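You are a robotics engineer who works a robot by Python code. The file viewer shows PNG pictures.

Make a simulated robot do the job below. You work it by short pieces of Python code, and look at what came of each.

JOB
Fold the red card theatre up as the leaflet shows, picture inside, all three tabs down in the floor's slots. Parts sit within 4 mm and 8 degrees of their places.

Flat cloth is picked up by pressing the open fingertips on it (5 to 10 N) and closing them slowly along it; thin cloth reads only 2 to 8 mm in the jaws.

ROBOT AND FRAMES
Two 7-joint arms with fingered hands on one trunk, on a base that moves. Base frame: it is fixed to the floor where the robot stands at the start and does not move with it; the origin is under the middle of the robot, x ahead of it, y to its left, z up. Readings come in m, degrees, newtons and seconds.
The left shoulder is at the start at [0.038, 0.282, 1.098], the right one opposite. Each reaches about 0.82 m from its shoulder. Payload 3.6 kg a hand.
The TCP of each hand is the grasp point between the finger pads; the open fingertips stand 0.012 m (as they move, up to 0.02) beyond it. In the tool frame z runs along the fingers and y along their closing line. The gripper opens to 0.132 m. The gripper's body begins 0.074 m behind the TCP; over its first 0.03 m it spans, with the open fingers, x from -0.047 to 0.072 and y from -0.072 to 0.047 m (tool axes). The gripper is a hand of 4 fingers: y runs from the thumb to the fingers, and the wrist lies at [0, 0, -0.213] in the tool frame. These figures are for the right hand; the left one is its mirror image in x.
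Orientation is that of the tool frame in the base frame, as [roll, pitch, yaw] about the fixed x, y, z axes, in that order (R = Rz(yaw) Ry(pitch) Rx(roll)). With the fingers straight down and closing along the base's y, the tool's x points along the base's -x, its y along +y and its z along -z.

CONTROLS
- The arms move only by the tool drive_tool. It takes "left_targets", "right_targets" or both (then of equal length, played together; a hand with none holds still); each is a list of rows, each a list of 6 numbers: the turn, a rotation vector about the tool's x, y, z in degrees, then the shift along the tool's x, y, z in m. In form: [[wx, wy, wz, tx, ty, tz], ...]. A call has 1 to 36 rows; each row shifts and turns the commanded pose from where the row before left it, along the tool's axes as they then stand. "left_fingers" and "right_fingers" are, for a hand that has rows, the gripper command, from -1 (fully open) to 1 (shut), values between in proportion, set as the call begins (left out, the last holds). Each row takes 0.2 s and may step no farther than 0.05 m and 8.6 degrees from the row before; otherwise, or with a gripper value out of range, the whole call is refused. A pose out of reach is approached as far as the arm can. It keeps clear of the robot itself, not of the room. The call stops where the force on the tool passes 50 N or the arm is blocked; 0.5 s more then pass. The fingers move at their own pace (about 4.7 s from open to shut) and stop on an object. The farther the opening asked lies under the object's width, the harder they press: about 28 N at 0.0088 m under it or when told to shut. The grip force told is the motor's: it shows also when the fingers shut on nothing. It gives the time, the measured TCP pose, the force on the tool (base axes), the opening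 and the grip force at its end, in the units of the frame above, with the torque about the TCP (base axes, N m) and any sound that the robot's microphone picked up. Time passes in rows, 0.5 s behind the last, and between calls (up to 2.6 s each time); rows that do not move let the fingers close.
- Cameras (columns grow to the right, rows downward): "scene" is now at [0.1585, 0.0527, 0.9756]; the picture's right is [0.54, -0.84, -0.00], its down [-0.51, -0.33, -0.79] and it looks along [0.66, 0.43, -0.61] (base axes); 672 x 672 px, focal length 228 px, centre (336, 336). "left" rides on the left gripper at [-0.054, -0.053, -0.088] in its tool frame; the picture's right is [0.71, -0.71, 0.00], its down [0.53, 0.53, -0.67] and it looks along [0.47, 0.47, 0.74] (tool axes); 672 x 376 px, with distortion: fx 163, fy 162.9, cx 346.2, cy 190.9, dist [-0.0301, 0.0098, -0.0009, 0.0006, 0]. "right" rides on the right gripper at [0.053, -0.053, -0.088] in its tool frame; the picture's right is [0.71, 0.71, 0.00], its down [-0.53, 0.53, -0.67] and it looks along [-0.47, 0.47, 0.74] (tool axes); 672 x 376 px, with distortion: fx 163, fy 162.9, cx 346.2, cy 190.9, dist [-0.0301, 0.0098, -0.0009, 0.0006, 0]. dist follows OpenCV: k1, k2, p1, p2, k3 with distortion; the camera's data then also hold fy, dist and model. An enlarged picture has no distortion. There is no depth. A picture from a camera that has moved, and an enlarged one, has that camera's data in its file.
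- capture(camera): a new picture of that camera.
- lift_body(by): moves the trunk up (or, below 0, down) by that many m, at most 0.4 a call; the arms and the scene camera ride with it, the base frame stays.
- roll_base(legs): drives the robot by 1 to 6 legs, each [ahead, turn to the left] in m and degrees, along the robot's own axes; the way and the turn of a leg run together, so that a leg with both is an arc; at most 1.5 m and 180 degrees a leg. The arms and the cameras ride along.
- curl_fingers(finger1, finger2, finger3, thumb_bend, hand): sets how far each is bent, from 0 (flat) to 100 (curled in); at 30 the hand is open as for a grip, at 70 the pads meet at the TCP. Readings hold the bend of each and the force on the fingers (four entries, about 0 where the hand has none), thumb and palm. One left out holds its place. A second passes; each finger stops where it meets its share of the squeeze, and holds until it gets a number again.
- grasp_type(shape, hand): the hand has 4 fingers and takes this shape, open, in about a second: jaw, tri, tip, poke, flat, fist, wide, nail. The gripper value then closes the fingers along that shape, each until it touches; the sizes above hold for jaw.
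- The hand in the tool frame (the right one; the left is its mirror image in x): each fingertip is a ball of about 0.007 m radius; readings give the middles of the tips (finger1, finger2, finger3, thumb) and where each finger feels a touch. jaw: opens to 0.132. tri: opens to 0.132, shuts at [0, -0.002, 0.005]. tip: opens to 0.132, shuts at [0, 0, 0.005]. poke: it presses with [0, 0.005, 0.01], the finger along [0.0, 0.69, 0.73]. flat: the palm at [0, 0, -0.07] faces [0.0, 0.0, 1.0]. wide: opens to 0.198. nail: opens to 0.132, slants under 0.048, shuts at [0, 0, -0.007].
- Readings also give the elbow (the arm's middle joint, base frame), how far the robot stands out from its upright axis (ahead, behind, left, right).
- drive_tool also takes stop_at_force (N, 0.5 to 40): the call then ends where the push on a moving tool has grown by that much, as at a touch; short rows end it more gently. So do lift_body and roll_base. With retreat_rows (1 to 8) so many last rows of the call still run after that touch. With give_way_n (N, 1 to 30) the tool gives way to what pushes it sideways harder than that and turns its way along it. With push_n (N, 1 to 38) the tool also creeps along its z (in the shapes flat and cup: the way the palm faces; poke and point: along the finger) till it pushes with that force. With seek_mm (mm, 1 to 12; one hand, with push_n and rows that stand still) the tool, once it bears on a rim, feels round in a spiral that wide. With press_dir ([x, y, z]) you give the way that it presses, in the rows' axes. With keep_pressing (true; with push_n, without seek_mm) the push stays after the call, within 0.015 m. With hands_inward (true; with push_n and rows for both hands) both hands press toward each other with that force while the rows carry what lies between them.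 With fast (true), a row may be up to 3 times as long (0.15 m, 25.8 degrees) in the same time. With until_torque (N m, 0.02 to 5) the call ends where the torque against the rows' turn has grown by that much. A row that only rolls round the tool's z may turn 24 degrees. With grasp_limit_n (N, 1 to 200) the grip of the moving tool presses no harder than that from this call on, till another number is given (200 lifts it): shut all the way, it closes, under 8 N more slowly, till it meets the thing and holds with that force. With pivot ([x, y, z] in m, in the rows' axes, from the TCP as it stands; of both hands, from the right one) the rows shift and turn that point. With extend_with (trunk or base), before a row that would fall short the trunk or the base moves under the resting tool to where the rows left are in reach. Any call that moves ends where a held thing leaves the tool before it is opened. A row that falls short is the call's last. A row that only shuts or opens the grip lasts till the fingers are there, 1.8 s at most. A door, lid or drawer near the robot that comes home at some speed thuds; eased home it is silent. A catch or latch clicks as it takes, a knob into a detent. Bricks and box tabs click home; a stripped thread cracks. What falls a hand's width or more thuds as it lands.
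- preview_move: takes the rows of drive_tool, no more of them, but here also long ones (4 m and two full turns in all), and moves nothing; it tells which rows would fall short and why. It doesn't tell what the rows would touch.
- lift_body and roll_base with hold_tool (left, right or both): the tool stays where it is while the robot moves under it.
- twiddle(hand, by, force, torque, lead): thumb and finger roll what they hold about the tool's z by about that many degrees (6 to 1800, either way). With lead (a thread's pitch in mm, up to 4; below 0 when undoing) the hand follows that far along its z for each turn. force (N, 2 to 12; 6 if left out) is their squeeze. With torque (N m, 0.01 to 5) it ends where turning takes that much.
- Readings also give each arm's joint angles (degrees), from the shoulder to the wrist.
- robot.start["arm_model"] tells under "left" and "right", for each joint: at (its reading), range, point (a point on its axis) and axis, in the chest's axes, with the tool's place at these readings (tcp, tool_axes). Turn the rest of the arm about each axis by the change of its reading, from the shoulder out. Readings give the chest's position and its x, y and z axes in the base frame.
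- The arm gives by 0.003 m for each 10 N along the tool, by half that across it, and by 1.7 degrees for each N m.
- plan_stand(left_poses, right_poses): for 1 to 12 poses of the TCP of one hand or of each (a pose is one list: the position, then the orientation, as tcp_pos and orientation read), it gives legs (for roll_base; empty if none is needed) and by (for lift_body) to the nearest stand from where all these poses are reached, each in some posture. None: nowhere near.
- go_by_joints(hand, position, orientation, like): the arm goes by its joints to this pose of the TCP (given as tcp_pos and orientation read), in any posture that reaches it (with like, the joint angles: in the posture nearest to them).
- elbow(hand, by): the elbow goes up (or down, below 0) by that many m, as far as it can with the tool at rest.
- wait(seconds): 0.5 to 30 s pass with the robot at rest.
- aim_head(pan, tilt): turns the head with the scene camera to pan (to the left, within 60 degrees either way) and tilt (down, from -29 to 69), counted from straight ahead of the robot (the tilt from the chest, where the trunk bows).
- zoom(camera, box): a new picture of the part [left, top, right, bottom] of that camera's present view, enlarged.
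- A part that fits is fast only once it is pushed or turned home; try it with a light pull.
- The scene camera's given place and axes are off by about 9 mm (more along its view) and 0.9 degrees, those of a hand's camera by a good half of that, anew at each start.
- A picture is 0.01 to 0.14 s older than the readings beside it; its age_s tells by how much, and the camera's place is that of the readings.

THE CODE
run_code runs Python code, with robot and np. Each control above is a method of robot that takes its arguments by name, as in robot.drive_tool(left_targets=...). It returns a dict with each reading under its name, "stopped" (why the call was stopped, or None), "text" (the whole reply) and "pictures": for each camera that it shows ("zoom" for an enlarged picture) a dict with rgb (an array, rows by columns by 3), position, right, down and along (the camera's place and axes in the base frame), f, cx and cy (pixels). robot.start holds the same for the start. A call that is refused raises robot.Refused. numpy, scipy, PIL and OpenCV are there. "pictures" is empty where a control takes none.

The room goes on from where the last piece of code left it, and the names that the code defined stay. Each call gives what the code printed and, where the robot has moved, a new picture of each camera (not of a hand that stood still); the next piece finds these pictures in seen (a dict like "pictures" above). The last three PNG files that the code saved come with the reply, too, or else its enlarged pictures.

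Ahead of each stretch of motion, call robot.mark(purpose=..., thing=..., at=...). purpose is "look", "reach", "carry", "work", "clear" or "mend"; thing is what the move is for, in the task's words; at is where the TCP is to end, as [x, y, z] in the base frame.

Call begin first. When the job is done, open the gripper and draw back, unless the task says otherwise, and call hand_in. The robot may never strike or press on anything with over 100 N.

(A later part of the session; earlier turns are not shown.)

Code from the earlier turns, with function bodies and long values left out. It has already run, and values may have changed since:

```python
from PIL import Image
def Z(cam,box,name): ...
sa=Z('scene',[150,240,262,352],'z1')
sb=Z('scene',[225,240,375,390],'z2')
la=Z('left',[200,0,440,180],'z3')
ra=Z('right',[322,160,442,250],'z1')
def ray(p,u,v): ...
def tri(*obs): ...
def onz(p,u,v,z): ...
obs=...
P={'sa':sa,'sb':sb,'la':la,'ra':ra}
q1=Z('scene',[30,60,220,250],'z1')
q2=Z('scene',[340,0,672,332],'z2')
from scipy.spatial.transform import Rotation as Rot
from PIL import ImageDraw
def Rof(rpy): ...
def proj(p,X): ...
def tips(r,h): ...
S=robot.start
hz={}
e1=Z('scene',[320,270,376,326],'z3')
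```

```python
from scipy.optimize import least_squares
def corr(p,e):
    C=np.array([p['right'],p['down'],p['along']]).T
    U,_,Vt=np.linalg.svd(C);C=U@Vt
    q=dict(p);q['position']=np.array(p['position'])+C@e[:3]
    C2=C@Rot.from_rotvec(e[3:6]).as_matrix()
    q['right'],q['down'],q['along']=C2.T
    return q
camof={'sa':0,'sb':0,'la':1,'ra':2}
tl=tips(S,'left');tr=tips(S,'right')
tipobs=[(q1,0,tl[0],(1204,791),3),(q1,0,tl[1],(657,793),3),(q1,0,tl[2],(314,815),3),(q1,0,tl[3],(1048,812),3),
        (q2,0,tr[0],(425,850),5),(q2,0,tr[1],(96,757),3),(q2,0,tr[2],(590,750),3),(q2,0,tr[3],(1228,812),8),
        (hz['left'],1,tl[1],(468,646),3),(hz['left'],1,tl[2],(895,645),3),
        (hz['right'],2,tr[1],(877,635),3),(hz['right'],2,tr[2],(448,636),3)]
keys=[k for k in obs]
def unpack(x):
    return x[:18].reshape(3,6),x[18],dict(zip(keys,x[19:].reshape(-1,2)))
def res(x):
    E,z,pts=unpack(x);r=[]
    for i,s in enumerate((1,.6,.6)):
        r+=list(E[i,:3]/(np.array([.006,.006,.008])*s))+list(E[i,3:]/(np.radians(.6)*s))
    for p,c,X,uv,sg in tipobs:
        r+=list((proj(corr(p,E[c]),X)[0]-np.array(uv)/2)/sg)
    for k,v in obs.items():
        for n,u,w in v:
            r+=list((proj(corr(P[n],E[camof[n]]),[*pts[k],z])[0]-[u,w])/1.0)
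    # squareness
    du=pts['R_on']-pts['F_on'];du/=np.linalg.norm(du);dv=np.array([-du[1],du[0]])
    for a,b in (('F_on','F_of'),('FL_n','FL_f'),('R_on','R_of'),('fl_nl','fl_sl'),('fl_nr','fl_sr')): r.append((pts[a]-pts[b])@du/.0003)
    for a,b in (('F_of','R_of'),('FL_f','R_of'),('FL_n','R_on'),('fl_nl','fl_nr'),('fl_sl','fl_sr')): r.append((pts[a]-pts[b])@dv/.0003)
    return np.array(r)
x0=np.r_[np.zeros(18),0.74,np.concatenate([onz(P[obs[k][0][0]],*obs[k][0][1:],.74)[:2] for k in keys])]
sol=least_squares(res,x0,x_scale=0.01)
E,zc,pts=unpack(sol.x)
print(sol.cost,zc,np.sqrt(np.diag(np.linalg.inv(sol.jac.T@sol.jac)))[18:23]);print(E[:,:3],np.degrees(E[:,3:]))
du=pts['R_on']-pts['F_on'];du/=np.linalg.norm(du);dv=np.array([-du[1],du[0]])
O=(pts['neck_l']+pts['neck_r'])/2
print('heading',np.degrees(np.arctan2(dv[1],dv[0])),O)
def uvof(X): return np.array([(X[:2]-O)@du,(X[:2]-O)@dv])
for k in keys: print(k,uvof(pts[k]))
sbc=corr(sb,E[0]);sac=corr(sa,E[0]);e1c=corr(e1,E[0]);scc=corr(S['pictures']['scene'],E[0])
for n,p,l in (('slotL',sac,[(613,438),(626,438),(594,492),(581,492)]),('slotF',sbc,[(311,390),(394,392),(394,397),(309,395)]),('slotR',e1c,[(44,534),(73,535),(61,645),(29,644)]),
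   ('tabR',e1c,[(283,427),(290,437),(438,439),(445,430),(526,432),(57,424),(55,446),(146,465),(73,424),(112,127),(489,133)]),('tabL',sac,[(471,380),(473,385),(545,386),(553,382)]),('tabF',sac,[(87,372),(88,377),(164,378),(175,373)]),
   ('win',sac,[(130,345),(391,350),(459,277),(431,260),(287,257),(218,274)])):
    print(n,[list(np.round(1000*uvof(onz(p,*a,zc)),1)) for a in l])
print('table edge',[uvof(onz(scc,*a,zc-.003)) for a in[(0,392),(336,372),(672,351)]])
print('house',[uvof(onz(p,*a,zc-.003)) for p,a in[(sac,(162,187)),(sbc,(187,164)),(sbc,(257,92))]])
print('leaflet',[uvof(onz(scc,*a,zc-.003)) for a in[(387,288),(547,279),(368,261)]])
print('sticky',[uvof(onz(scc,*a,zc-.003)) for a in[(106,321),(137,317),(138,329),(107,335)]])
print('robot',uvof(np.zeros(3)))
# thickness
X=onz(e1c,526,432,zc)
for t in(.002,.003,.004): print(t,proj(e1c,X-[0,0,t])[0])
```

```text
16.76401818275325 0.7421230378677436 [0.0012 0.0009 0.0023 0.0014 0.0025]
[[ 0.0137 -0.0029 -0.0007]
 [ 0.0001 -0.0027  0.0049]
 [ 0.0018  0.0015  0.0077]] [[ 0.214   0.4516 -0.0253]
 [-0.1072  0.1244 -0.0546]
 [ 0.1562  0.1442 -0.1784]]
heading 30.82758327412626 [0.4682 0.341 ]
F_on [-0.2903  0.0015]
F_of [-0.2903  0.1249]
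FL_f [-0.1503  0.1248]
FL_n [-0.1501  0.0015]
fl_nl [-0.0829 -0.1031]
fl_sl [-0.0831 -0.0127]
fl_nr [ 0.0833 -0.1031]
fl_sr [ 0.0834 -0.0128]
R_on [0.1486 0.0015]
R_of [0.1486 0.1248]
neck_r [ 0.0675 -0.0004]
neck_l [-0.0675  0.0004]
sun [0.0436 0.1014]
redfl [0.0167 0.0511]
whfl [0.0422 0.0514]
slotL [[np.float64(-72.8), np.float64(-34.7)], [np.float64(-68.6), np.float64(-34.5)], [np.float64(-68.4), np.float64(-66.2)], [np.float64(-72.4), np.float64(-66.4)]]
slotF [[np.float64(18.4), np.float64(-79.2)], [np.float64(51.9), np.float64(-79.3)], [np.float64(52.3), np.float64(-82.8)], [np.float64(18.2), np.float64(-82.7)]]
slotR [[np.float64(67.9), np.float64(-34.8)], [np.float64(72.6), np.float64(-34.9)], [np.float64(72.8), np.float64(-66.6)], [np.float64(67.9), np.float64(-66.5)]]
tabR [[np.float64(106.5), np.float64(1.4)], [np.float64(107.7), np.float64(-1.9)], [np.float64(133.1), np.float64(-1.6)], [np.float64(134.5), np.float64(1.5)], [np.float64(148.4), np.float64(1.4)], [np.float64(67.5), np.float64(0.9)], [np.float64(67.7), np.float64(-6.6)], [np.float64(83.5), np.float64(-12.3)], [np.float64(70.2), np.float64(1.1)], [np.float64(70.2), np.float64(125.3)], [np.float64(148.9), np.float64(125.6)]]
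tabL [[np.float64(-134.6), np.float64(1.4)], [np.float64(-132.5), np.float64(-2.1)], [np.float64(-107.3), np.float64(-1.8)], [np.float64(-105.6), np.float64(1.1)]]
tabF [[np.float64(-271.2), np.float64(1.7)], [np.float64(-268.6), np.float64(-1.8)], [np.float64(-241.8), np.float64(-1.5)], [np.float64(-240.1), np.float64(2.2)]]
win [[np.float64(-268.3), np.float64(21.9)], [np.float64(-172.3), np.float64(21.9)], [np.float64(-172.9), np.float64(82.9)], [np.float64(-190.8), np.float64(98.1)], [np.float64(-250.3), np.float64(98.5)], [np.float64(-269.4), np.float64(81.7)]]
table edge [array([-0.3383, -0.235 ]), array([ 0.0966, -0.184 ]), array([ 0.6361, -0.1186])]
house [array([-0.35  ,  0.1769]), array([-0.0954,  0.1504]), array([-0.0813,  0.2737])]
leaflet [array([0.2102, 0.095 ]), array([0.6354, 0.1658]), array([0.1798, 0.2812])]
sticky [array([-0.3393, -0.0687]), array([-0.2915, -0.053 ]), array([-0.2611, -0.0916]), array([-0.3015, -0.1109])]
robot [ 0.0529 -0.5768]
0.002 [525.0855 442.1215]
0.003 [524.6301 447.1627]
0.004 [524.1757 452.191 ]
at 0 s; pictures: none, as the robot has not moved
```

```python
import cv2
def look_at(p,target,f,size=(900,900),up=(0,0,1)):
    # re-render a picture as if the camera were turned to target
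    pos=np.array(p['position']);a=np.array(target)-pos;a/=np.linalg.norm(a)
    r=np.cross(a,up);r/=np.linalg.norm(r);d=np.cross(a,r)
    K2=np.array([[f,0,size[0]/2],[0,f,size[1]/2],[0,0,1]]);K=np.array([[p['f'],0,p['cx']],[0,p['f'],p['cy']],[0,0,1]])
    H=K@np.array([p['right'],p['down'],p['along']])@np.array([r,d,a]).T@np.linalg.inv(K2)
    im=cv2.warpPerspective(p['rgb'],H,size,flags=cv2.WARP_INVERSE_MAP|cv2.INTER_CUBIC)
    return dict(rgb=im,position=pos,right=r,down=d,along=a,f=f,cx=size[0]/2,cy=size[1]/2)
f1=corr(robot.zoom(camera='scene',box=[35,135,95,195])['pictures']['zoom'],E[0])
g=look_at(f1,tl[2]+[0,0,.01],6000)
im=Image.fromarray(g['rgb']);d=ImageDraw.Draw(im);uv,z=proj(g,tl[2]);r=.007*6000/z;d.ellipse([uv[0]-r,uv[1]-r,uv[0]+r,uv[1]+r],outline='red');im.save('z1.png');print(6000/z/1000,'px/mm')
g2=look_at(corr(q1,E[0]),tl.mean(0)+[0,0,.04],2000);Image.fromarray(g2['rgb']).save('z2.png')
hh=Z('scene',[130,110,310,290],'z3')
print('legs',[uvof(onz(scc,*a,0)) for a in[(83,527),(578,475)]],'base tip',onz(scc,302,545,0.15))
```

```text
14.328935506078713 px/mm
legs [array([-0.7493, -0.2203]), array([ 1.0516, -0.001 ])] base tip [0.2429 0.1956 0.15  ]
at 0 s; pictures: z1.png, z2.png, z3.png
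```

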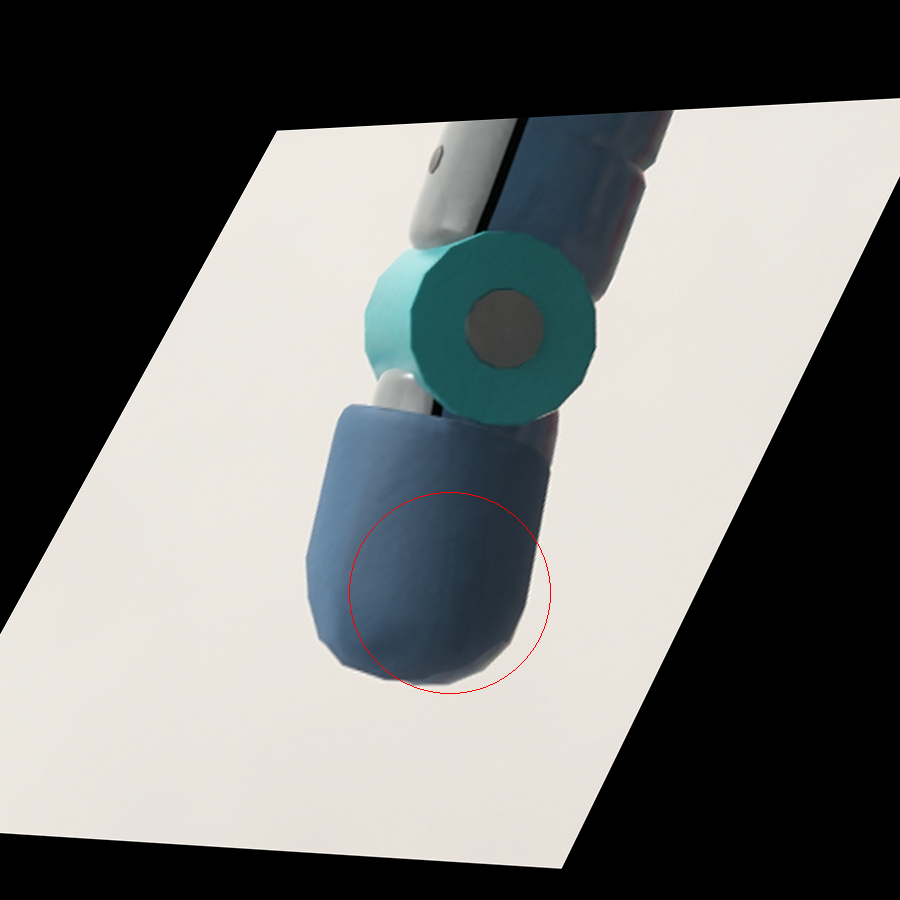

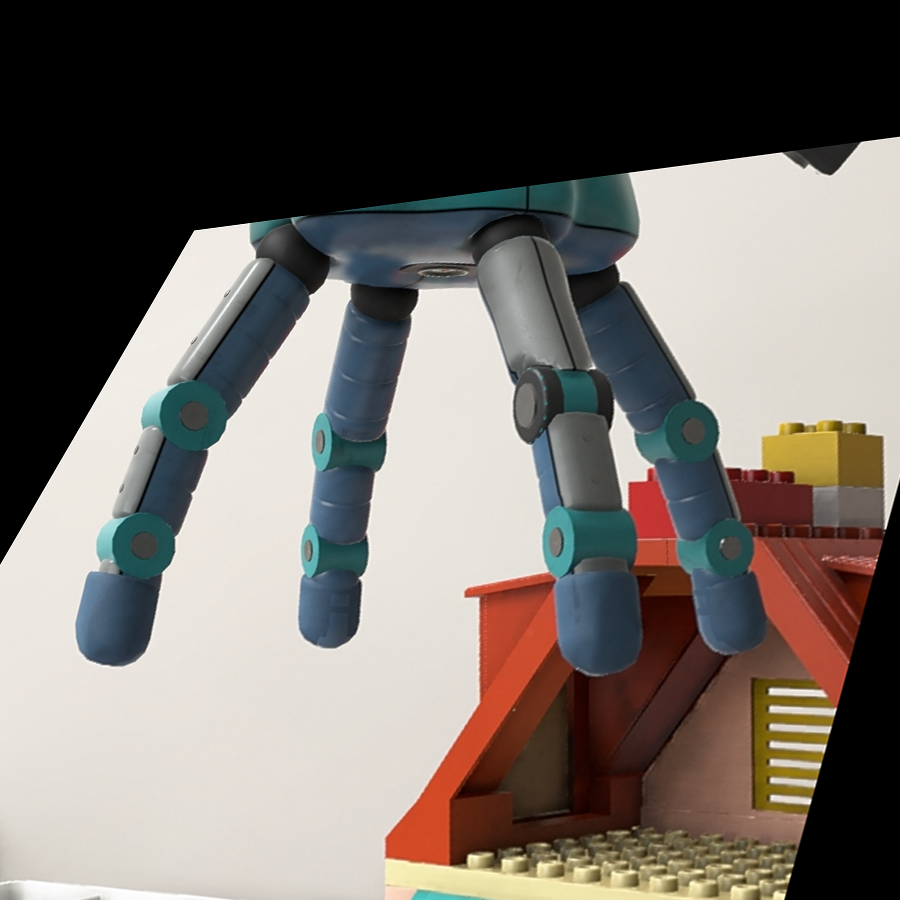

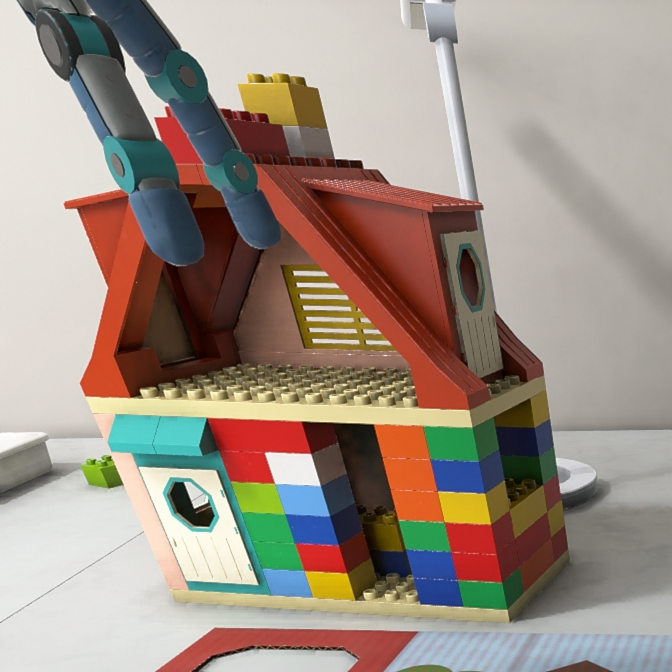

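```python
AM=S['arm_model']
ZT=zc-0.0027
CARD=dict(O=np.r_[O,ZT],R=np.array([[du[0],dv[0],0],[du[1],dv[1],0],[0,0,1]]))
def W(p): return CARD['O']+CARD['R']@np.array(p,float)
def Cc(X): return (np.array(X)-CARD['O'])@CARD['R']
def fk(h,q):
    m=AM[h];R=np.eye(3);t=np.zeros(3);ps=[];ax=[]
    for i in range(7):
        a=np.array(m['axis'][i]);a=a/np.linalg.norm(a);p=np.array(m['point'][i])
        ps.append(R@p+t);ax.append(R@a)
        Ri=Rot.from_rotvec(a*np.radians(q[i]-m['at'][i])).as_matrix()
        t=t+R@(p-Ri@p);R=R@Ri
    return R@np.array(m['tcp'])+t,R@np.array(m['tool_axes']).T,np.array(ps),np.array(ax)
def chest_of(x,y,hd,dz=0):
    Rz=Rot.from_euler('z',hd,degrees=True).as_matrix()
    return np.array([x,y,dz])+Rz@np.array(S['chest position']),Rz@np.array(S['chest axes']).T
def ik(h,pos,R,ch,q0=None):
    cp,cR=ch;pl=cR.T@(pos-cp);Rl=cR.T@R
    rg=np.array(AM[h]['range']);q0=np.clip(np.array(AM[h]['at'] if q0 is None else q0,float),rg[:,0]+1,rg[:,1]-1)
    mid=rg.mean(1);hw=(rg[:,1]-rg[:,0])/2
    def f(q):
        p,Rr,ps,_=fk(h,q)
        return np.r_[(p-pl)*1000,Rot.from_matrix(Rl.T@Rr).as_rotvec()*200,(q-q0)*0.004,((q-mid)/hw)**5*1.0]
    s=least_squares(f,q0,bounds=(rg[:,0],rg[:,1]),max_nfev=60)
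    ps=fk(h,s.x)[2]@cR.T+cp
    return s.x,np.linalg.norm(s.fun[:6]),ps
def ori(z,y):
    z=np.array(z,float);z/=np.linalg.norm(z);y=np.array(y,float);y=y-z*(y@z);y/=np.linalg.norm(y)
    return CARD['R']@np.array([np.cross(y,z),y,z]).T
def sd(a): return np.sin(np.radians(a))
def cd(a): return np.cos(np.radians(a))
print(fk('left',AM['left']['at'])[1], np.array(S['chest axes'])@Rof(S['left_orientation']))
for ahead in (0.10,0.15):
    ch=chest_of(ahead*cd(36),ahead*sd(36),36);print('stand',Cc(ch[0]))
    for n,h,p,z,y in [('2R a','right',(.125,.05,0),(-sd(15),0,-cd(15)),(-1,0,0)),('2R b','right',(.02,.05,.06),(-sd(15),0,-cd(15)),(-1,0,0)),
        ('2L','left',(-.04,.05,.02),(sd(40),0,-cd(40)),(-1,1.3,0)),('3L a','left',(-.265,.025,0),(sd(15),0,-cd(15)),(-1,0,0)),('3L b','left',(.03,.025,.2),(sd(25),0,-cd(25)),(-1,0,0)),
        ('3R','right',(.05,-.06,.02),(-sd(40),0,-cd(40)),(-1,1.3,0)),('4L','left',(-.07,.015,.09),(0,cd(20),-sd(20)),(0,0,1)),('4Lb','left',(-.03,.015,.06),(0,cd(20),-sd(20)),(1,0,0)),
        ('5L','left',(-.07,.13,.085),(0.2,0,-1),(-1,0,0)),('5R','right',(.07,.13,.085),(-.2,0,-1),(-1,0,0))]:
        q,e,ps=ik(h,W(p),ori(z,y),ch,[40,60,0,90,90,-90,60]);print(n,np.round(q),round(e,1),'elbow',Cc(ps[3]))
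lc=corr(S['pictures']['left'],E[1])
print([onz(lc,*a,0) for a in[(520,200),(560,240),(530,300),(515,265)]])
l2=Z('left',[440,0,672,376],'z1');l3=Z('right',[250,0,672,200],'z2')
```

```text
[[-0.9987 -0.0002  0.0504]
 [-0.0002  1.      0.0001]
 [-0.0504  0.0001 -0.9987]] [[-0.9987 -0.0017  0.0504]
 [-0.0017  1.      0.0001]
 [-0.0504  0.     -0.9987]]
stand [ 0.0431 -0.4651  0.3566]
2R a [ 57.  34. -57.  79.  72. -76. -36.] 0.0 elbow [ 0.4019 -0.1347  0.2272]
2R b [ 71.  23. -62.  71.  77. -77. -27.] 0.0 elbow [ 0.3205 -0.1034  0.2722]
2L [ 53.  20. -39.  64.  81. -73.  58.] 0.0 elbow [-0.3112 -0.2063  0.1872]
3L a [ 48.  41. -40.  75.  72. -85. 114.] 0.0 elbow [-0.4184 -0.2471  0.2125]
3L b [ 84.  26. -60.  77.  94. -78. 150.] 0.0 elbow [-0.2916 -0.1427  0.3482]
3R [ 36.  32. -44. 105.  66. -66.  30.] 0.0 elbow [ 0.4305 -0.2112  0.1431]
4L [ 30.  20. -55. 113. -28. -76.  65.] 0.0 elbow [-0.3228 -0.3098  0.0975]
4Lb [ 46.  21. -74. 105. -24. -84.  -4.] 0.0 elbow [-0.3133 -0.2431  0.145 ]
5L [ 83.   8. -51.  24.  74. -83. 113.] 0.0 elbow [-0.2027 -0.1438  0.3172]
5R [ 78.  20. -60.  47.  81. -81. -46.] 0.0 elbow [ 0.2935 -0.095   0.3062]
stand [ 0.0385 -0.4153  0.3566]
2R a [ 53.  38. -58.  93.  69. -77. -27.] 0.0 elbow [ 0.4271 -0.1004  0.2194]
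2R b [ 69.  28. -65.  86.  75. -77. -17.] 0.0 elbow [ 0.3442 -0.0565  0.2685]
2L [ 46.  25. -41.  81.  78. -72.  67.] 0.0 elbow [-0.3457 -0.1844  0.1662]
3L a [ 42.  48. -42.  90.  74. -84. 122.] 0.0 elbow [-0.4549 -0.231   0.2111]
3L b [ 99.  35. -84.  91. 111. -58. 156.] 0.0 elbow [-0.3174 -0.1014  0.432 ]
3R [ 31.  34. -46. 115.  60. -67.  36.] 0.0 elbow [ 0.4433 -0.1845  0.1331]
4L [ 21.  17. -55. 121. -35. -78.  59.] 0.0 elbow [-0.3156 -0.308   0.0718]
4Lb [ 32.  17. -69. 112. -34. -85. -15.] 0.0 elbow [-0.3091 -0.2528  0.0966]
5L [ 73.  20. -54.  58.  74. -87. 132.] 0.0 elbow [-0.2829 -0.1032  0.2827]
5R [ 75.  29. -64.  69.  82. -80. -33.] 0.0 elbow [ 0.3408 -0.0468  0.3013]
[array([-1.5196, -0.0074,  0.    ]), array([-2.7394, -0.2262,  0.    ]), array([-5.8234,  0.4537,  0.    ]), array([-3.2236,  0.3134,  0.    ])]
at 0 s; pictures: z1.png, z2.png
```

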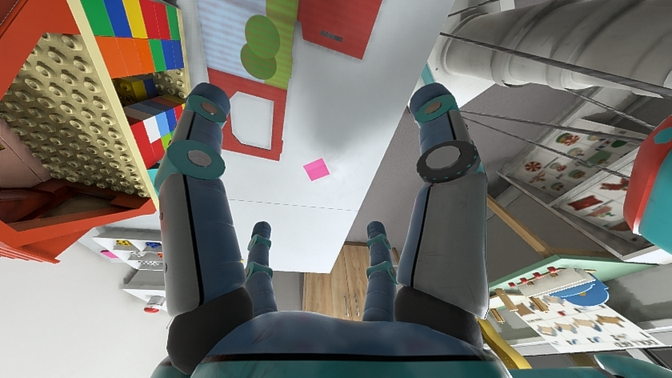

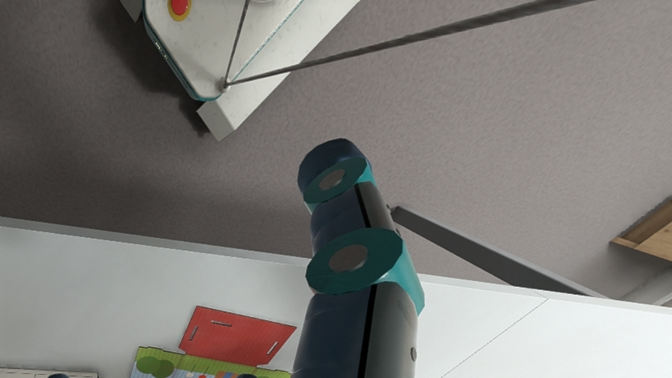

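```python
robot.mark(purpose='reach',thing='red card theatre',at=[0.349,0.327,0.968])
r=robot.roll_base(legs=[[0.0,36],[0.13,0]])
print(r['text'])
r=robot.aim_head(pan=0,tilt=37.6)
print(r['text'])
```

```text
time_s: 3.6
left_tcp_pos: [0.1307, 0.623, 0.9703]
left_orientation: [-179.9, -0.1, -144.1]
left_ft_force: [-0.1, -0.9, -0.9]
left_torque: [-0.01, -0.02, 0.01]
left_gripper_width: 0.132
left_finger_force: 0.0
left_shape: jaw
left_bend: [30.0, 30.0, 30.0, 30.0]
left_finger forces: [0.1, 0.0, 0.0, 0.0, 0.0, 0.0]
left_fingertips: [[-0.0736, 0.0001, 0.0049], [-0.0001, 0.0732, 0.0052], [0.0728, 0.0004, 0.0051], [0.0001, -0.0726, 0.005]]
left_joint angles: [21.5, 87.7, 0.4, 118.4, 97.6, -106.6, 126.2]
left_elbow: [-0.1456, 0.5955, 1.1017]
right_tcp_pos: [0.3634, 0.3128, 0.968]
right_orientation: [180.0, -0.1, -144.2]
right_ft_force: [-0.1, -0.4, -0.1]
right_torque: [-0.02, 0.01, 0.01]
right_gripper_width: 0.1317
right_finger_force: 0.1
right_shape: jaw
right_bend: [30.0, 30.0, 30.0, 30.0]
right_finger forces: [0.0, 0.0, 0.1, 0.0, 0.0, 0.0]
right_fingertips: [[0.0714, 0.0002, 0.0055], [0.0, 0.0722, 0.0048], [-0.0718, 0.0, 0.0038], [0.0001, -0.0733, 0.0053]]
right_joint angles: [84.7, 6.4, -49.4, 92.9, 79.2, -115.1, 7.0]
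right_elbow: [0.5207, 0.1, 1.0649]
trunk travel left (down, up): [-0.374, 0.301]
robot x, y, heading: [0.113, 0.0564, 35.8]
stands out: [0.43, 0.261, 0.656, 0.351]
chest position: [0.125, 0.0649, 1.0979]
chest axes: [[0.8094, 0.5851, -0.0505], [-0.5859, 0.8104, -0.0002], [0.0408, 0.0298, 0.9987]]
head pan, tilt: [33.0, 37.6]
time_s: 5.0
left_tcp_pos: [0.131, 0.6226, 0.9702]
left_orientation: [180.0, -0.1, -144.2]
left_ft_force: [-0.3, 0.2, 0.6]
left_torque: [-0.03, -0.01, 0.03]
left_gripper_width: 0.132
left_finger_force: 0.0
left_shape: jaw
left_bend: [30.0, 30.0, 30.0, 30.0]
left_finger forces: [0.0, 0.0, 0.1, 0.2, 0.1, 0.0]
left_fingertips: [[-0.0736, 0.0001, 0.0049], [-0.0001, 0.0732, 0.0052], [0.0728, 0.0004, 0.0051], [0.0001, -0.0726, 0.005]]
left_joint angles: [21.2, 87.8, 0.6, 118.5, 97.7, -106.5, 126.2]
left_elbow: [-0.1456, 0.5955, 1.1017]
right_tcp_pos: [0.3638, 0.3123, 0.9681]
right_orientation: [180.0, -0.1, -144.3]
right_ft_force: [0.5, 0.4, -0.5]
right_torque: [-0.02, -0.02, 0.0]
right_gripper_width: 0.1317
right_finger_force: 0.0
right_shape: jaw
right_bend: [30.0, 30.0, 30.0, 30.0]
right_finger forces: [0.0, 0.0, 0.1, 0.0, 0.0, 0.1]
right_fingertips: [[0.0714, 0.0002, 0.0055], [0.0, 0.0722, 0.0048], [-0.0718, 0.0, 0.0038], [0.0001, -0.0733, 0.0053]]
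right_joint angles: [84.7, 6.4, -49.4, 92.9, 79.2, -115.1, 7.0]
right_elbow: [0.5216, 0.0991, 1.0649]
trunk travel left (down, up): [-0.374, 0.301]
robot x, y, heading: [0.113, 0.0565, 35.7]
stands out: [0.43, 0.26, 0.656, 0.351]
chest position: [0.1249, 0.0647, 1.0979]
chest axes: [[0.8102, 0.5839, -0.0504], [-0.5847, 0.8113, -0.0001], [0.0408, 0.0295, 0.9987]]
head pan, tilt: [0.0, 37.6]
at 5 s; pictures: scene, right, left
```

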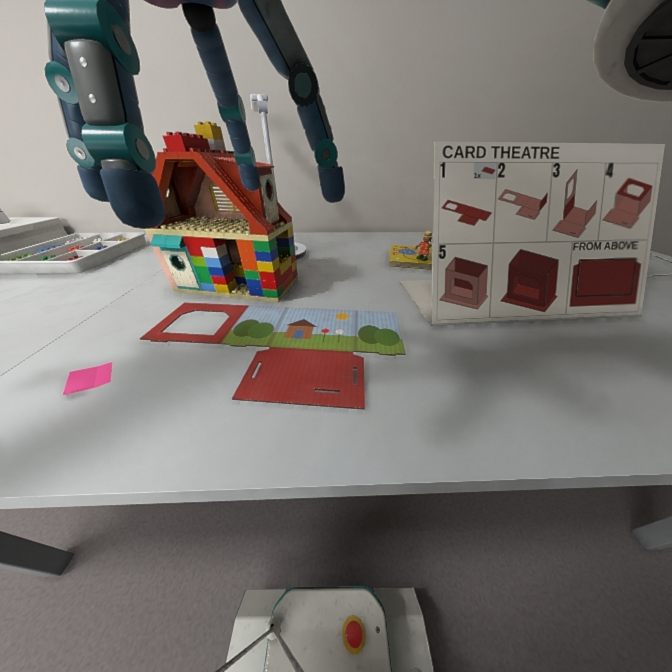

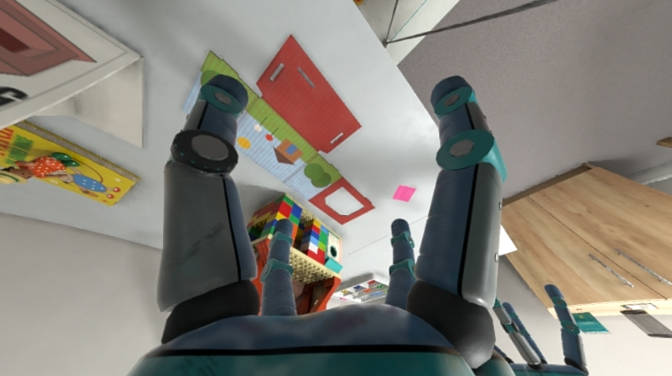

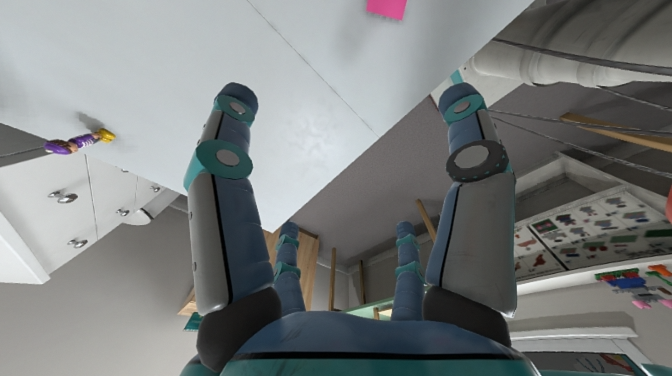

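```python
S1=r; seen1=dict(seen)
lf=Z('scene',[485,150,615,250],'z1')
s2a=Z('scene',[135,255,275,395],'z2')
s2b=Z('scene',[225,260,415,450],'z3')
print(Cc(s2a['position']))
for k in keys:
    print(k,proj(corr(s2a,E[0]),[*pts[k],zc])[0].round(1),proj(corr(s2b,E[0]),[*pts[k],zc])[0].round(1))
```

```text
[ 0.0473 -0.274   0.2362]
F_on [ 21.5 399.9] [-302.5  276.9]
F_of [236.8 227.4] [-143.8  149.9]
FL_f [547.4 241.9] [ 85.  160.5]
FL_n [409.4 421.9] [-16.6 293.2]
fl_nl [464.1 687.7] [ 23.7 489. ]
fl_sl [586.4 460.6] [113.8 321.7]
fl_nr [1102.7  733.8] [494.2 523. ]
fl_sr [1097.3  490.7] [490.2 343.9]
R_on [1298.5  472.7] [638.5 330.6]
R_of [1250.6  274.3] [603.2 184.4]
neck_r [1048.1  462.2] [454.  322.9]
neck_l [645.5 437.6] [157.3 304.7]
sun [993.9 292.5] [414.1 197.8]
redfl [912.5 362.2] [354.1 249.2]
whfl [981.9 365.3] [405.2 251.5]
at 5 s; pictures: z1.png, z2.png, z3.png
```

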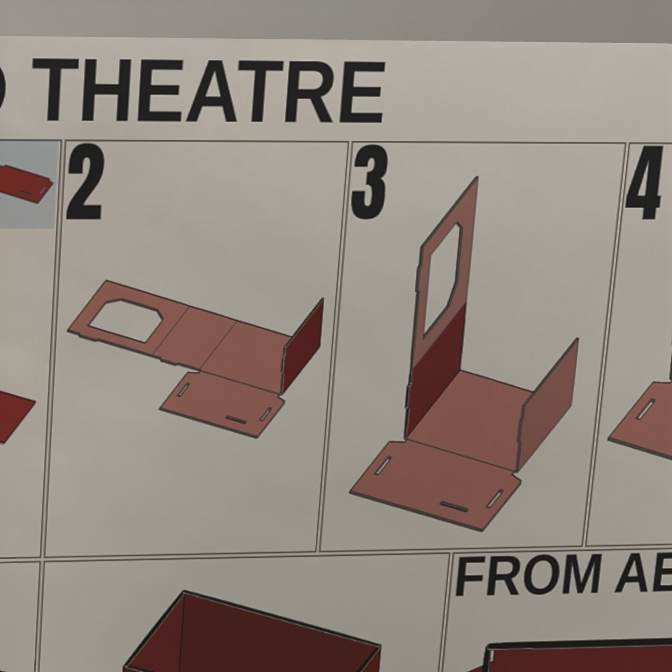

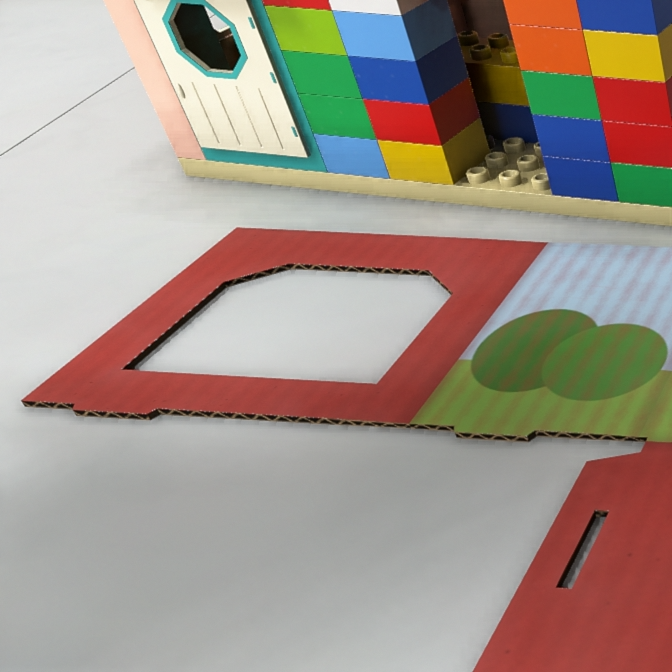

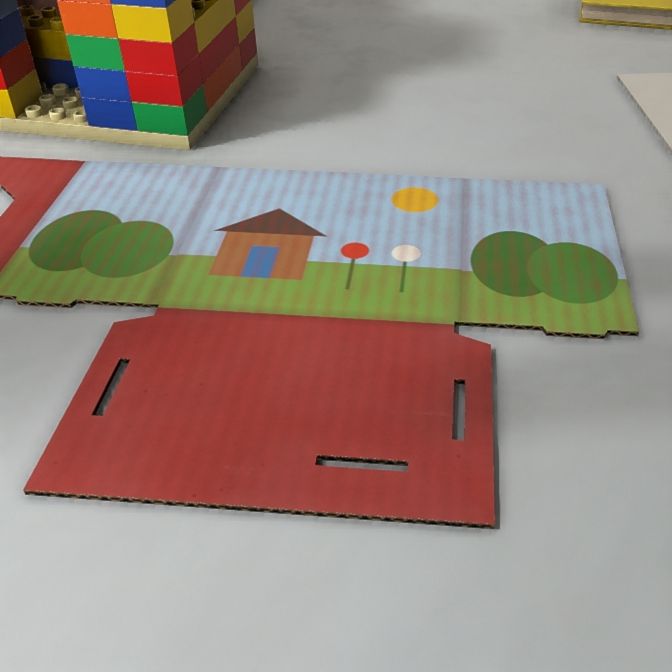

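```python
r2a=Z('right',[190,25,400,143],'z1')
r2b=Z('right',[230,115,440,233],'z2')
s2t=Z('scene',[70,80,350,280],'z3')
for k in keys:
    print(k,proj(corr(r2a,E[2]),[*pts[k],zc])[0].round(1),proj(corr(r2b,E[2]),[*pts[k],zc])[0].round(1))
def draw_ball(d,p,X,rad=.007,s=1,col='red'):
    a=X-p['position'];L=np.linalg.norm(a);a/=L;b=np.cross(a,[0,0,1.]);b/=np.linalg.norm(b);c=np.cross(a,b)
    ps=[tuple(s*proj(p,X+rad*(b*np.cos(t)+c*np.sin(t)))[0]) for t in np.linspace(0,2*np.pi,40)]
    d.line(ps,fill=col)
im=Image.fromarray(s2t['rgb']).resize((1344,1344),Image.LANCZOS);d=ImageDraw.Draw(im)
for X in tips(S1,'right'):
    draw_ball(d,corr(s2t,E[0]),X,s=2);print(2*proj(corr(s2t,E[0]),X)[0])
im.save('z3.png')
```

```text
F_on [592.5 577.7] [466.2 293.5]
F_of [488.4 631.6] [361.1 347.9]
FL_f [382.1 555.6] [253.7 271.2]
FL_n [490.7 481.1] [363.4 195.9]
fl_nl [550.1 321.5] [423.4  34.8]
fl_sl [442.1 408.9] [314.3 123. ]
fl_nr [323.1  22.7] [ 194.2 -267. ]
fl_sr [213.4 183. ] [  83.4 -105.1]
R_on [63.7 75.7] [ -67.8 -213.5]
R_of [-24.7 265.1] [-157.1  -22.2]
neck_r [228.8 227.9] [ 98.9 -59.7]
neck_l [411.9 404.2] [283.8 118.3]
sun [177.5 375.7] [47.2 89.5]
redfl [258.6 358.2] [129.   71.8]
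whfl [220.8 327.1] [90.9 40.4]
[362.2734 817.2767]
[172.4046 720.1354]
[867.3499 679.2325]
[1256.6986  730.8099]
at 5 s; pictures: z1.png, z2.png, z3.png
```

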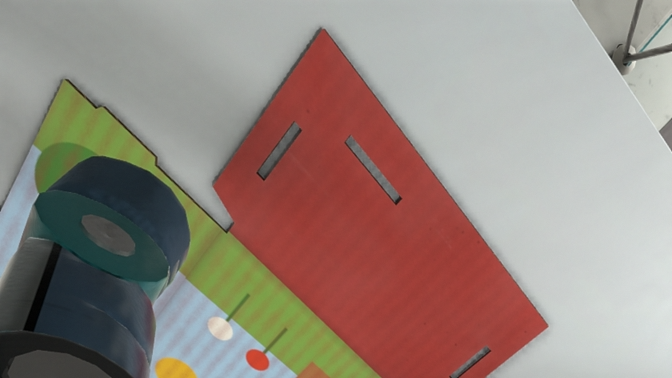

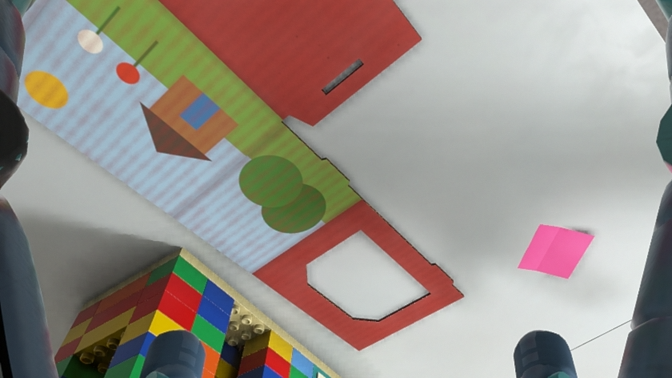

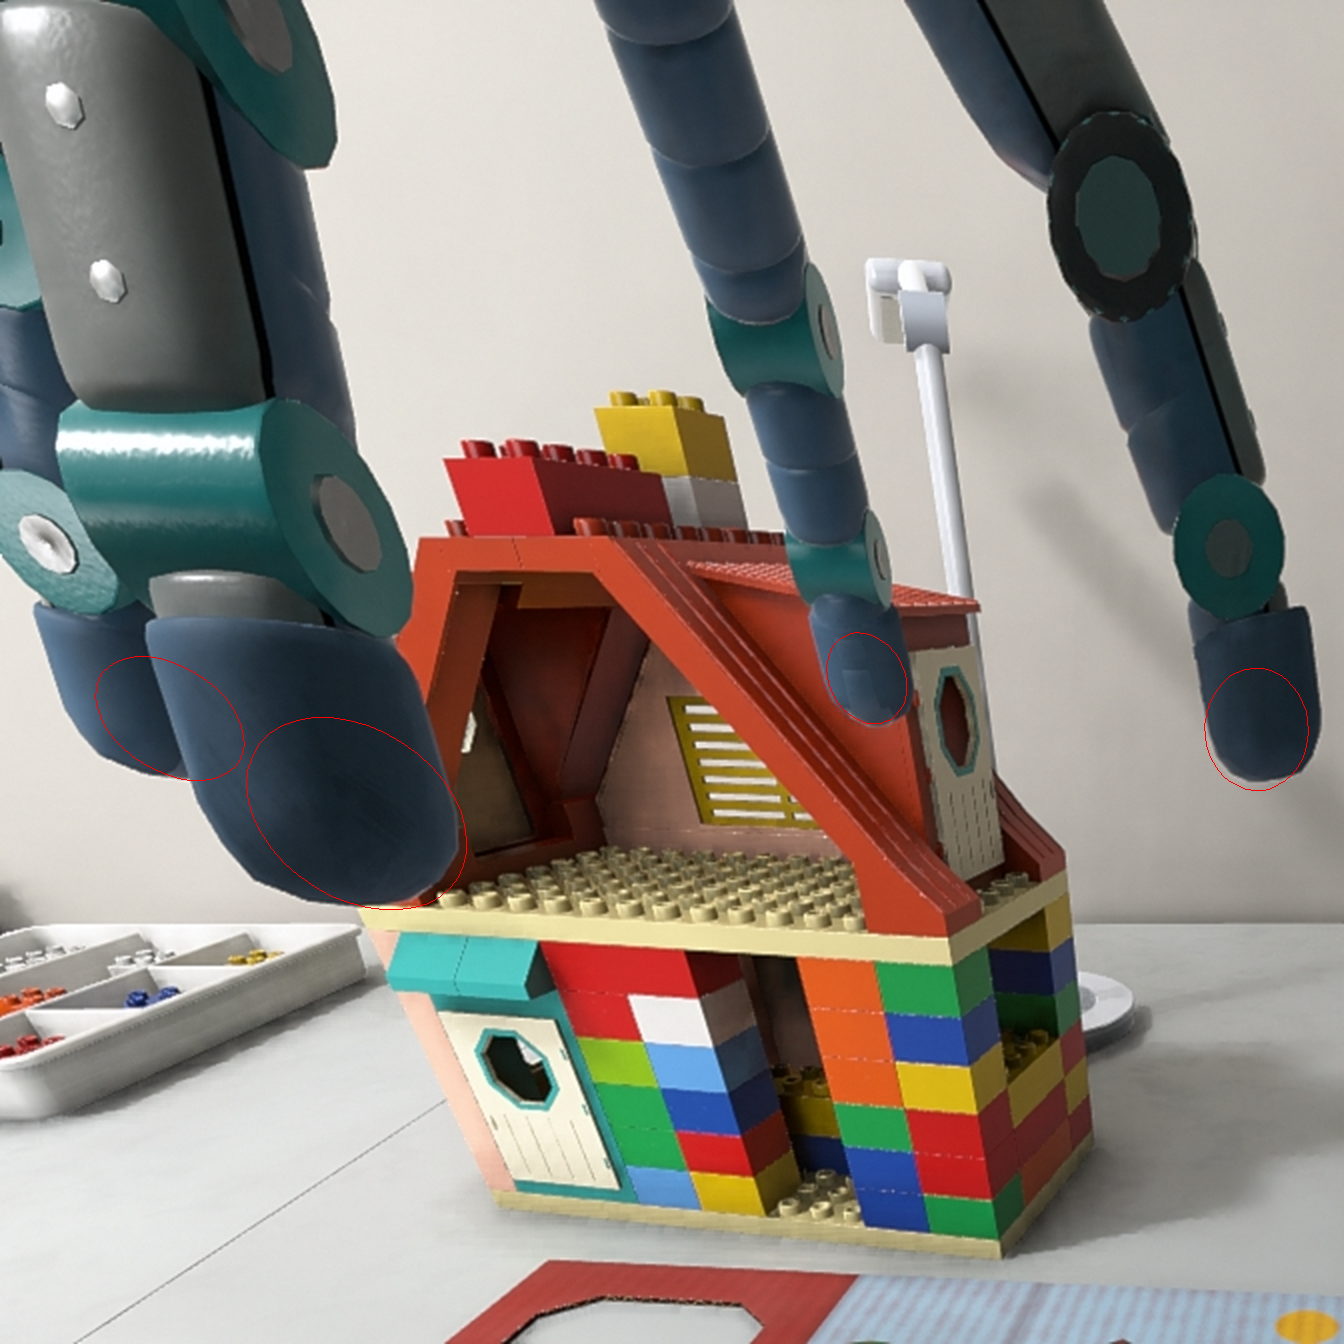

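```python
P.update(s2a=s2a,s2b=s2b,r2a=r2a,r2b=r2b);camof.update(s2a=0,s2b=0,r2a=2,r2b=2)
add={'F_on':[('s2a',22,401.5),('r2b',464,295)],'F_of':[('s2a',236,228),('r2b',359,351)],'FL_f':[('s2a',548,242.5),('r2b',252,273)],'FL_n':[('s2a',410,423),('r2b',362,199)],
'fl_nl':[('s2b',25,491),('r2b',422,38)],'fl_sl':[('s2a',587,462),('r2b',313,126)],'fl_nr':[('s2b',494,524),('r2a',322,28)],'fl_sr':[('s2b',490.5,345),('r2a',213,186)],
'R_on':[('s2b',638,332),('r2a',64,80)],'R_of':[('s2b',604,185)],'neck_r':[('s2b',454,323.5)],'sun':[('s2b',415,199.5),('r2b',45.5,90)],'redfl':[('s2b',355,250.5),('r2b',128,73.5)],'whfl':[('s2b',406,253.5),('r2b',90.5,42)]}
for k,v in add.items(): obs[k]+=v
t1=tips(S1,'right')
tipobs+=[(s2t,0,t1[0],(345,812),7),(s2t,0,t1[2],(864,680),3),(s2t,0,t1[3],(1262,722),4)]
sol=least_squares(res,sol.x,x_scale=0.01)
E,zc,pts=unpack(sol.x)
print(sol.cost,zc);print(E[:,:3],np.degrees(E[:,3:]))
du=pts['R_on']-pts['F_on'];du/=np.linalg.norm(du);dv=np.array([-du[1],du[0]])
O=(pts['neck_l']+pts['neck_r'])/2
ZT=zc-0.0027
CARD=dict(O=np.r_[O,ZT],R=np.array([[du[0],dv[0],0],[du[1],dv[1],0],[0,0,1]]))
print(CARD)
for k in keys: print(k,uvof(pts[k]))
LAST=S1
def cur(h): return np.array(LAST[h+'_tcp_pos']),Rof(LAST[h+'_orientation'])
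def rows_of(poses):
    out=[]
    for (p0,R0),(p1,R1) in zip(poses[:-1],poses[1:]):
        out.append([float(a) for a in np.r_[Rot.from_matrix(R0.T@R1).as_rotvec(degrees=True),R0.T@(p1-p0)]])
    return out
def slerp(R0,R1,t): return R0@Rot.from_rotvec(t*Rot.from_matrix(R0.T@R1).as_rotvec()).as_matrix()
def bez(cps,t):
    c=[np.array(a,float) for a in cps]
    while len(c)>1: c=[a*(1-t)+b*t for a,b in zip(c[:-1],c[1:])]
    return c[0]
def curve(a,b,n,via=(),rs=(0,1),ease=.5):
    out=[]
    for t in np.linspace(0,1,n+1):
        s=(1-ease)*t+ease*t*t*(3-2*t)
        out.append((bez([a[0],*via,b[0]],s),slerp(a[1],b[1],np.clip((s-rs[0])/(rs[1]-rs[0]),0,1))))
    return out
def show(r,hands=('left','right')):
    global LAST
    LAST={**LAST,**r}
    print('t',r['time_s'],'stopped',r['stopped'])
    known=set(S1.keys())
    for k in r:
        if k not in known: print('  ',k,r[k])
    for h in hands:
        print(h,'tcp',Cc(LAST[h+'_tcp_pos']),'F',(np.array(LAST[h+'_ft_force'])@CARD['R']).round(1),'w',LAST[h+'_gripper_width'],'ff',LAST[h+'_finger forces'],'bend',LAST[h+'_bend'],'q',LAST[h+'_joint angles'])
        print('   tips',(1000*Cc(tips(LAST,h))).round(1).tolist())
RR=ori((-sd(7),0,-cd(7)),(-1,0,0))
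zl=np.array([sd(40),0,-cd(40)]);RL=ori(zl,np.array([cd(40),0,sd(40)])+np.array([0,1,0]))
pr=curve(cur('right'),(W((.135,.05,.03)),RR),18,via=[W((.135,.04,.2))],rs=(0,.95))
pl=curve(cur('left'),(W((-.038,.05,.04)),RL),18,via=[W((-.12,.0,.2))],rs=(0,.95))
print(np.abs(np.array(rows_of(pr))).max(0),np.abs(np.array(rows_of(pl))).max(0))
print(robot.preview_move(left_targets=rows_of(pl),right_targets=rows_of(pr))['text'])
```

```text
34.222215366138634 0.7418176225683523
[[ 0.0131 -0.0037 -0.0005]
 [ 0.0003 -0.0029  0.0055]
 [ 0.0024  0.0013  0.0078]] [[ 0.0243  0.4045  0.1399]
 [-0.2266  0.0207  0.0185]
 [ 0.2878  0.2463  0.1115]]
{'O': array([0.4672, 0.3413, 0.7391]), 'R': array([[ 0.5083,  0.8612,  0.    ],
       [-0.8612,  0.5083,  0.    ],
       [ 0.    ,  0.    ,  1.    ]])}
F_on [-0.2909  0.0015]
F_of [-0.2909  0.1244]
FL_f [-0.1504  0.1243]
FL_n [-0.1502  0.0016]
fl_nl [-0.0827 -0.1028]
fl_sl [-0.0829 -0.0127]
fl_nr [ 0.0835 -0.1027]
fl_sr [ 0.0834 -0.0128]
R_on [0.1482 0.0015]
R_of [0.1482 0.1243]
neck_r [ 0.0675 -0.0004]
neck_l [-0.0675  0.0004]
sun [0.0439 0.1002]
redfl [0.0168 0.0505]
whfl [0.0423 0.0505]
[0.5104 0.0302 0.3745 0.0126 0.0164 0.0162] [1.5867 3.4048 9.7093 0.0261 0.0247 0.0252]
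every row is in reach
left fingertips at the last pose, as now bent (base frame): [[0.467, 0.337, 0.811], [0.556, 0.389, 0.811], [0.516, 0.458, 0.745], [0.427, 0.405, 0.745]]
right fingertips at the last pose, as now bent (base frame): [[0.516, 0.215, 0.766], [0.542, 0.313, 0.775], [0.64, 0.288, 0.766], [0.615, 0.189, 0.757]]
at 5 s; pictures: scene
```

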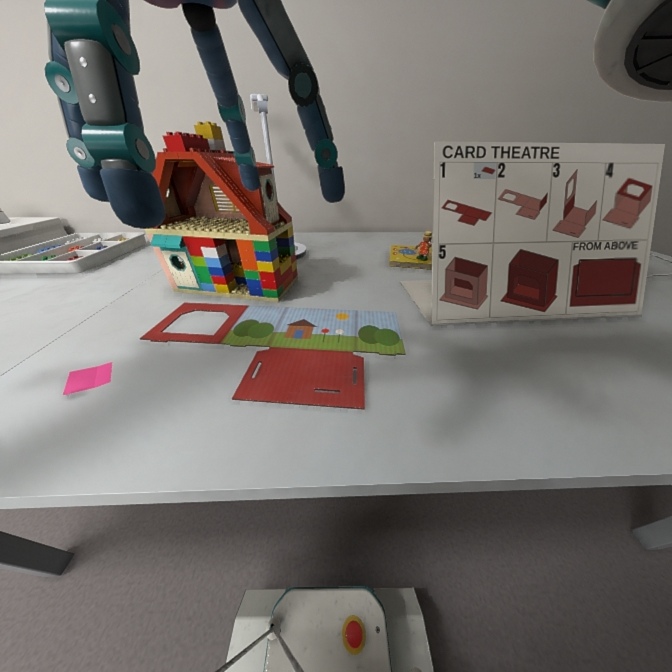

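```python
def gv(op): return float(1-2*op/0.132)
robot.mark(purpose='reach',thing='right side wall of the card theatre',at=W((.135,.03,.025)).tolist())
r=robot.grasp_type(shape='nail',hand='right');show(r,['right']);print(r['right_fingertips'])
pr=curve(cur('right'),(W((.135,.03,.025)),RR),22,via=[W((.135,.02,.2))],rs=(0,.95))
pl=curve(cur('left'),(W((-.040,.03,.04)),RL),22,via=[W((-.12,-.04,.2))],rs=(0,.95))
r=robot.drive_tool(left_targets=rows_of(pl),right_targets=rows_of(pr),left_fingers=gv(.026),right_fingers=gv(.038));show(r)
print(r['right_fingertips'],r['left_fingertips'])
CMD={'left':pl[-1],'right':pr[-1]}
for h in CMD: print(Rot.from_matrix(CMD[h][1].T@cur(h)[1]).as_rotvec(degrees=True))
n1=Z('scene',[330,270,442,382],'z1')
```

```text
t 5.9 stopped None
right tcp [-0.0277 -0.1037  0.2289] F [0.5 0.5 0. ] w 0.1318 ff [0.0, 0.1, 0.1, 0.0, 0.0, 0.0] bend [7.0, 30.0, 7.0, 23.0] q [84.7, 6.4, -49.4, 92.9, 79.2, -115.1, 7.0]
   tips [[-18.4, -196.9, 237.9], [-99.6, -110.3, 224.1], [-36.8, -10.1, 236.5], [45.3, -97.1, 223.6]]
[[0.0937, -0.0008, -0.0089], [0.0, 0.0722, 0.0048], [-0.094, 0.0005, -0.0078], [0.0001, -0.0733, 0.0053]]
t 11.6 stopped None
   left joints allow a turn about the tool's z of [160.0, -180.0]
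   right joints allow a turn about the tool's z of [220.0, -150.0]
left tcp [-0.0409  0.0314  0.0421] F [ 0.4  0.1 -0.1] w 0.0263 ff [0.1, 0.1, 0.0, 0.0, 0.0, 0.1] bend [63.0, 63.0, 63.0, 62.0] q [48.8, 31.8, -44.4, 84.4, 84.5, -70.4, -6.9]
   tips [[-27.5, 18.0, 47.6], [-27.1, 44.6, 47.2], [-48.0, 45.2, 30.4], [-48.4, 16.9, 29.0]]
right tcp [0.1339 0.0303 0.0268] F [-0.3 -0.4  0.4] w 0.0381 ff [0.1, 0.0, 0.0, 0.0, 0.0, 0.0] bend [6.0, 63.0, 6.0, 52.0] q [65.2, 36.9, -67.5, 92.8, 73.4, -80.1, -18.7]
   tips [[135.5, -64.5, 34.2], [109.2, 31.1, 36.6], [134.0, 124.9, 33.9], [160.5, 30.9, 31.3]]
[[0.0948, -0.0003, -0.0073], [-0.0009, 0.0258, -0.0067], [-0.0946, 0.0004, -0.0073], [-0.0004, -0.0258, -0.0078]] [[-0.0192, 0.0003, 0.0043], [-0.0005, 0.0192, 0.0049], [0.0189, 0.0007, 0.0045], [-0.0002, -0.0202, 0.0052]]
[ 0.0487  0.2488 -0.1574]
[-0.0998  0.1297 -0.2337]
at 12 s; pictures: scene, right, left, z1.png
```

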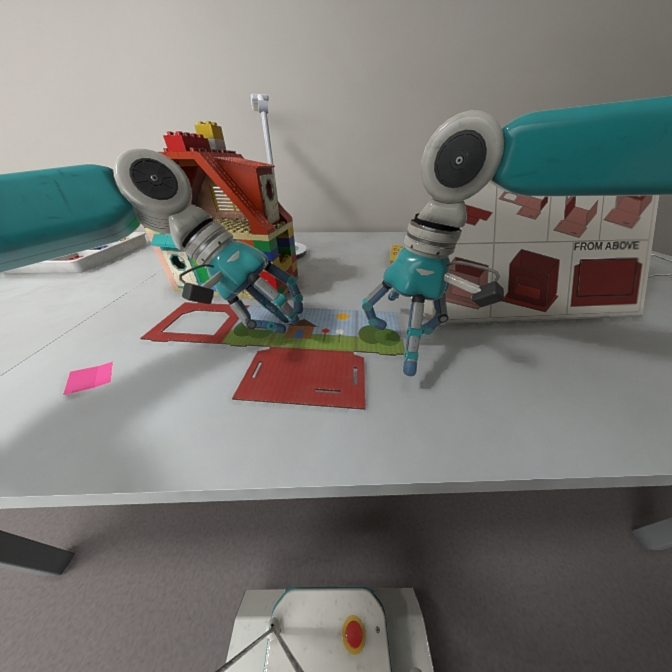

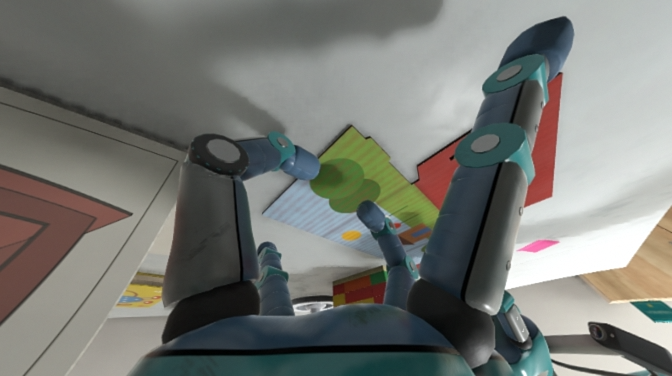

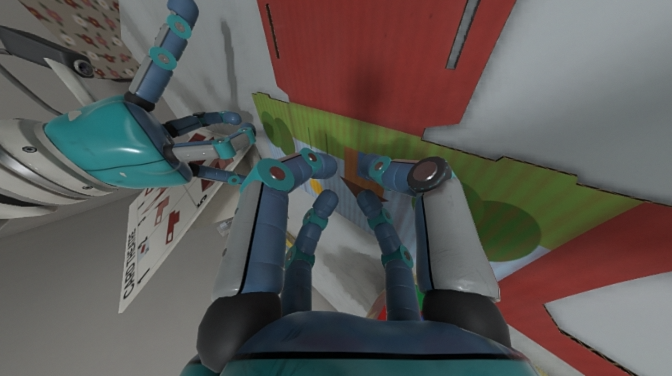

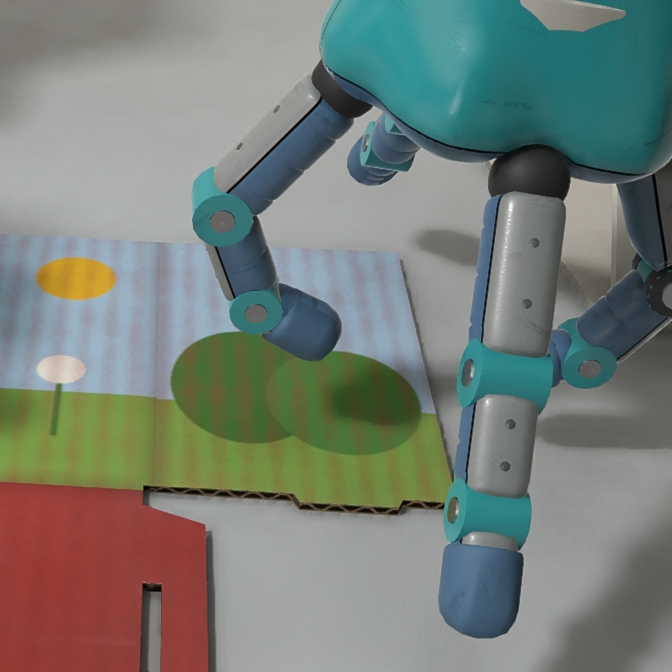

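```python
n2=Z('right',[260,115,372,178],'z1')
n3=Z('scene',[200,240,320,360],'z2')
n4=Z('left',[170,90,282,153],'z3')
def onplane(p,u,v,X0,n):
    o,d=ray(p,u,v);return o+d*((X0-o)@n)/(d@n)
p,R=cur('right')
for a in[(222,220),(256,312),(590,367)]:
    print(R.T@(onplane(corr(n1,E[0]),*a,p+R@[.008,0,0],R[:,0])-p))
```

```text
[ 0.008   0.0563 -0.0376]
[ 0.008   0.0423 -0.0128]
[ 0.008  -0.0445 -0.0116]
at 12 s; pictures: z1.png, z2.png, z3.png
```

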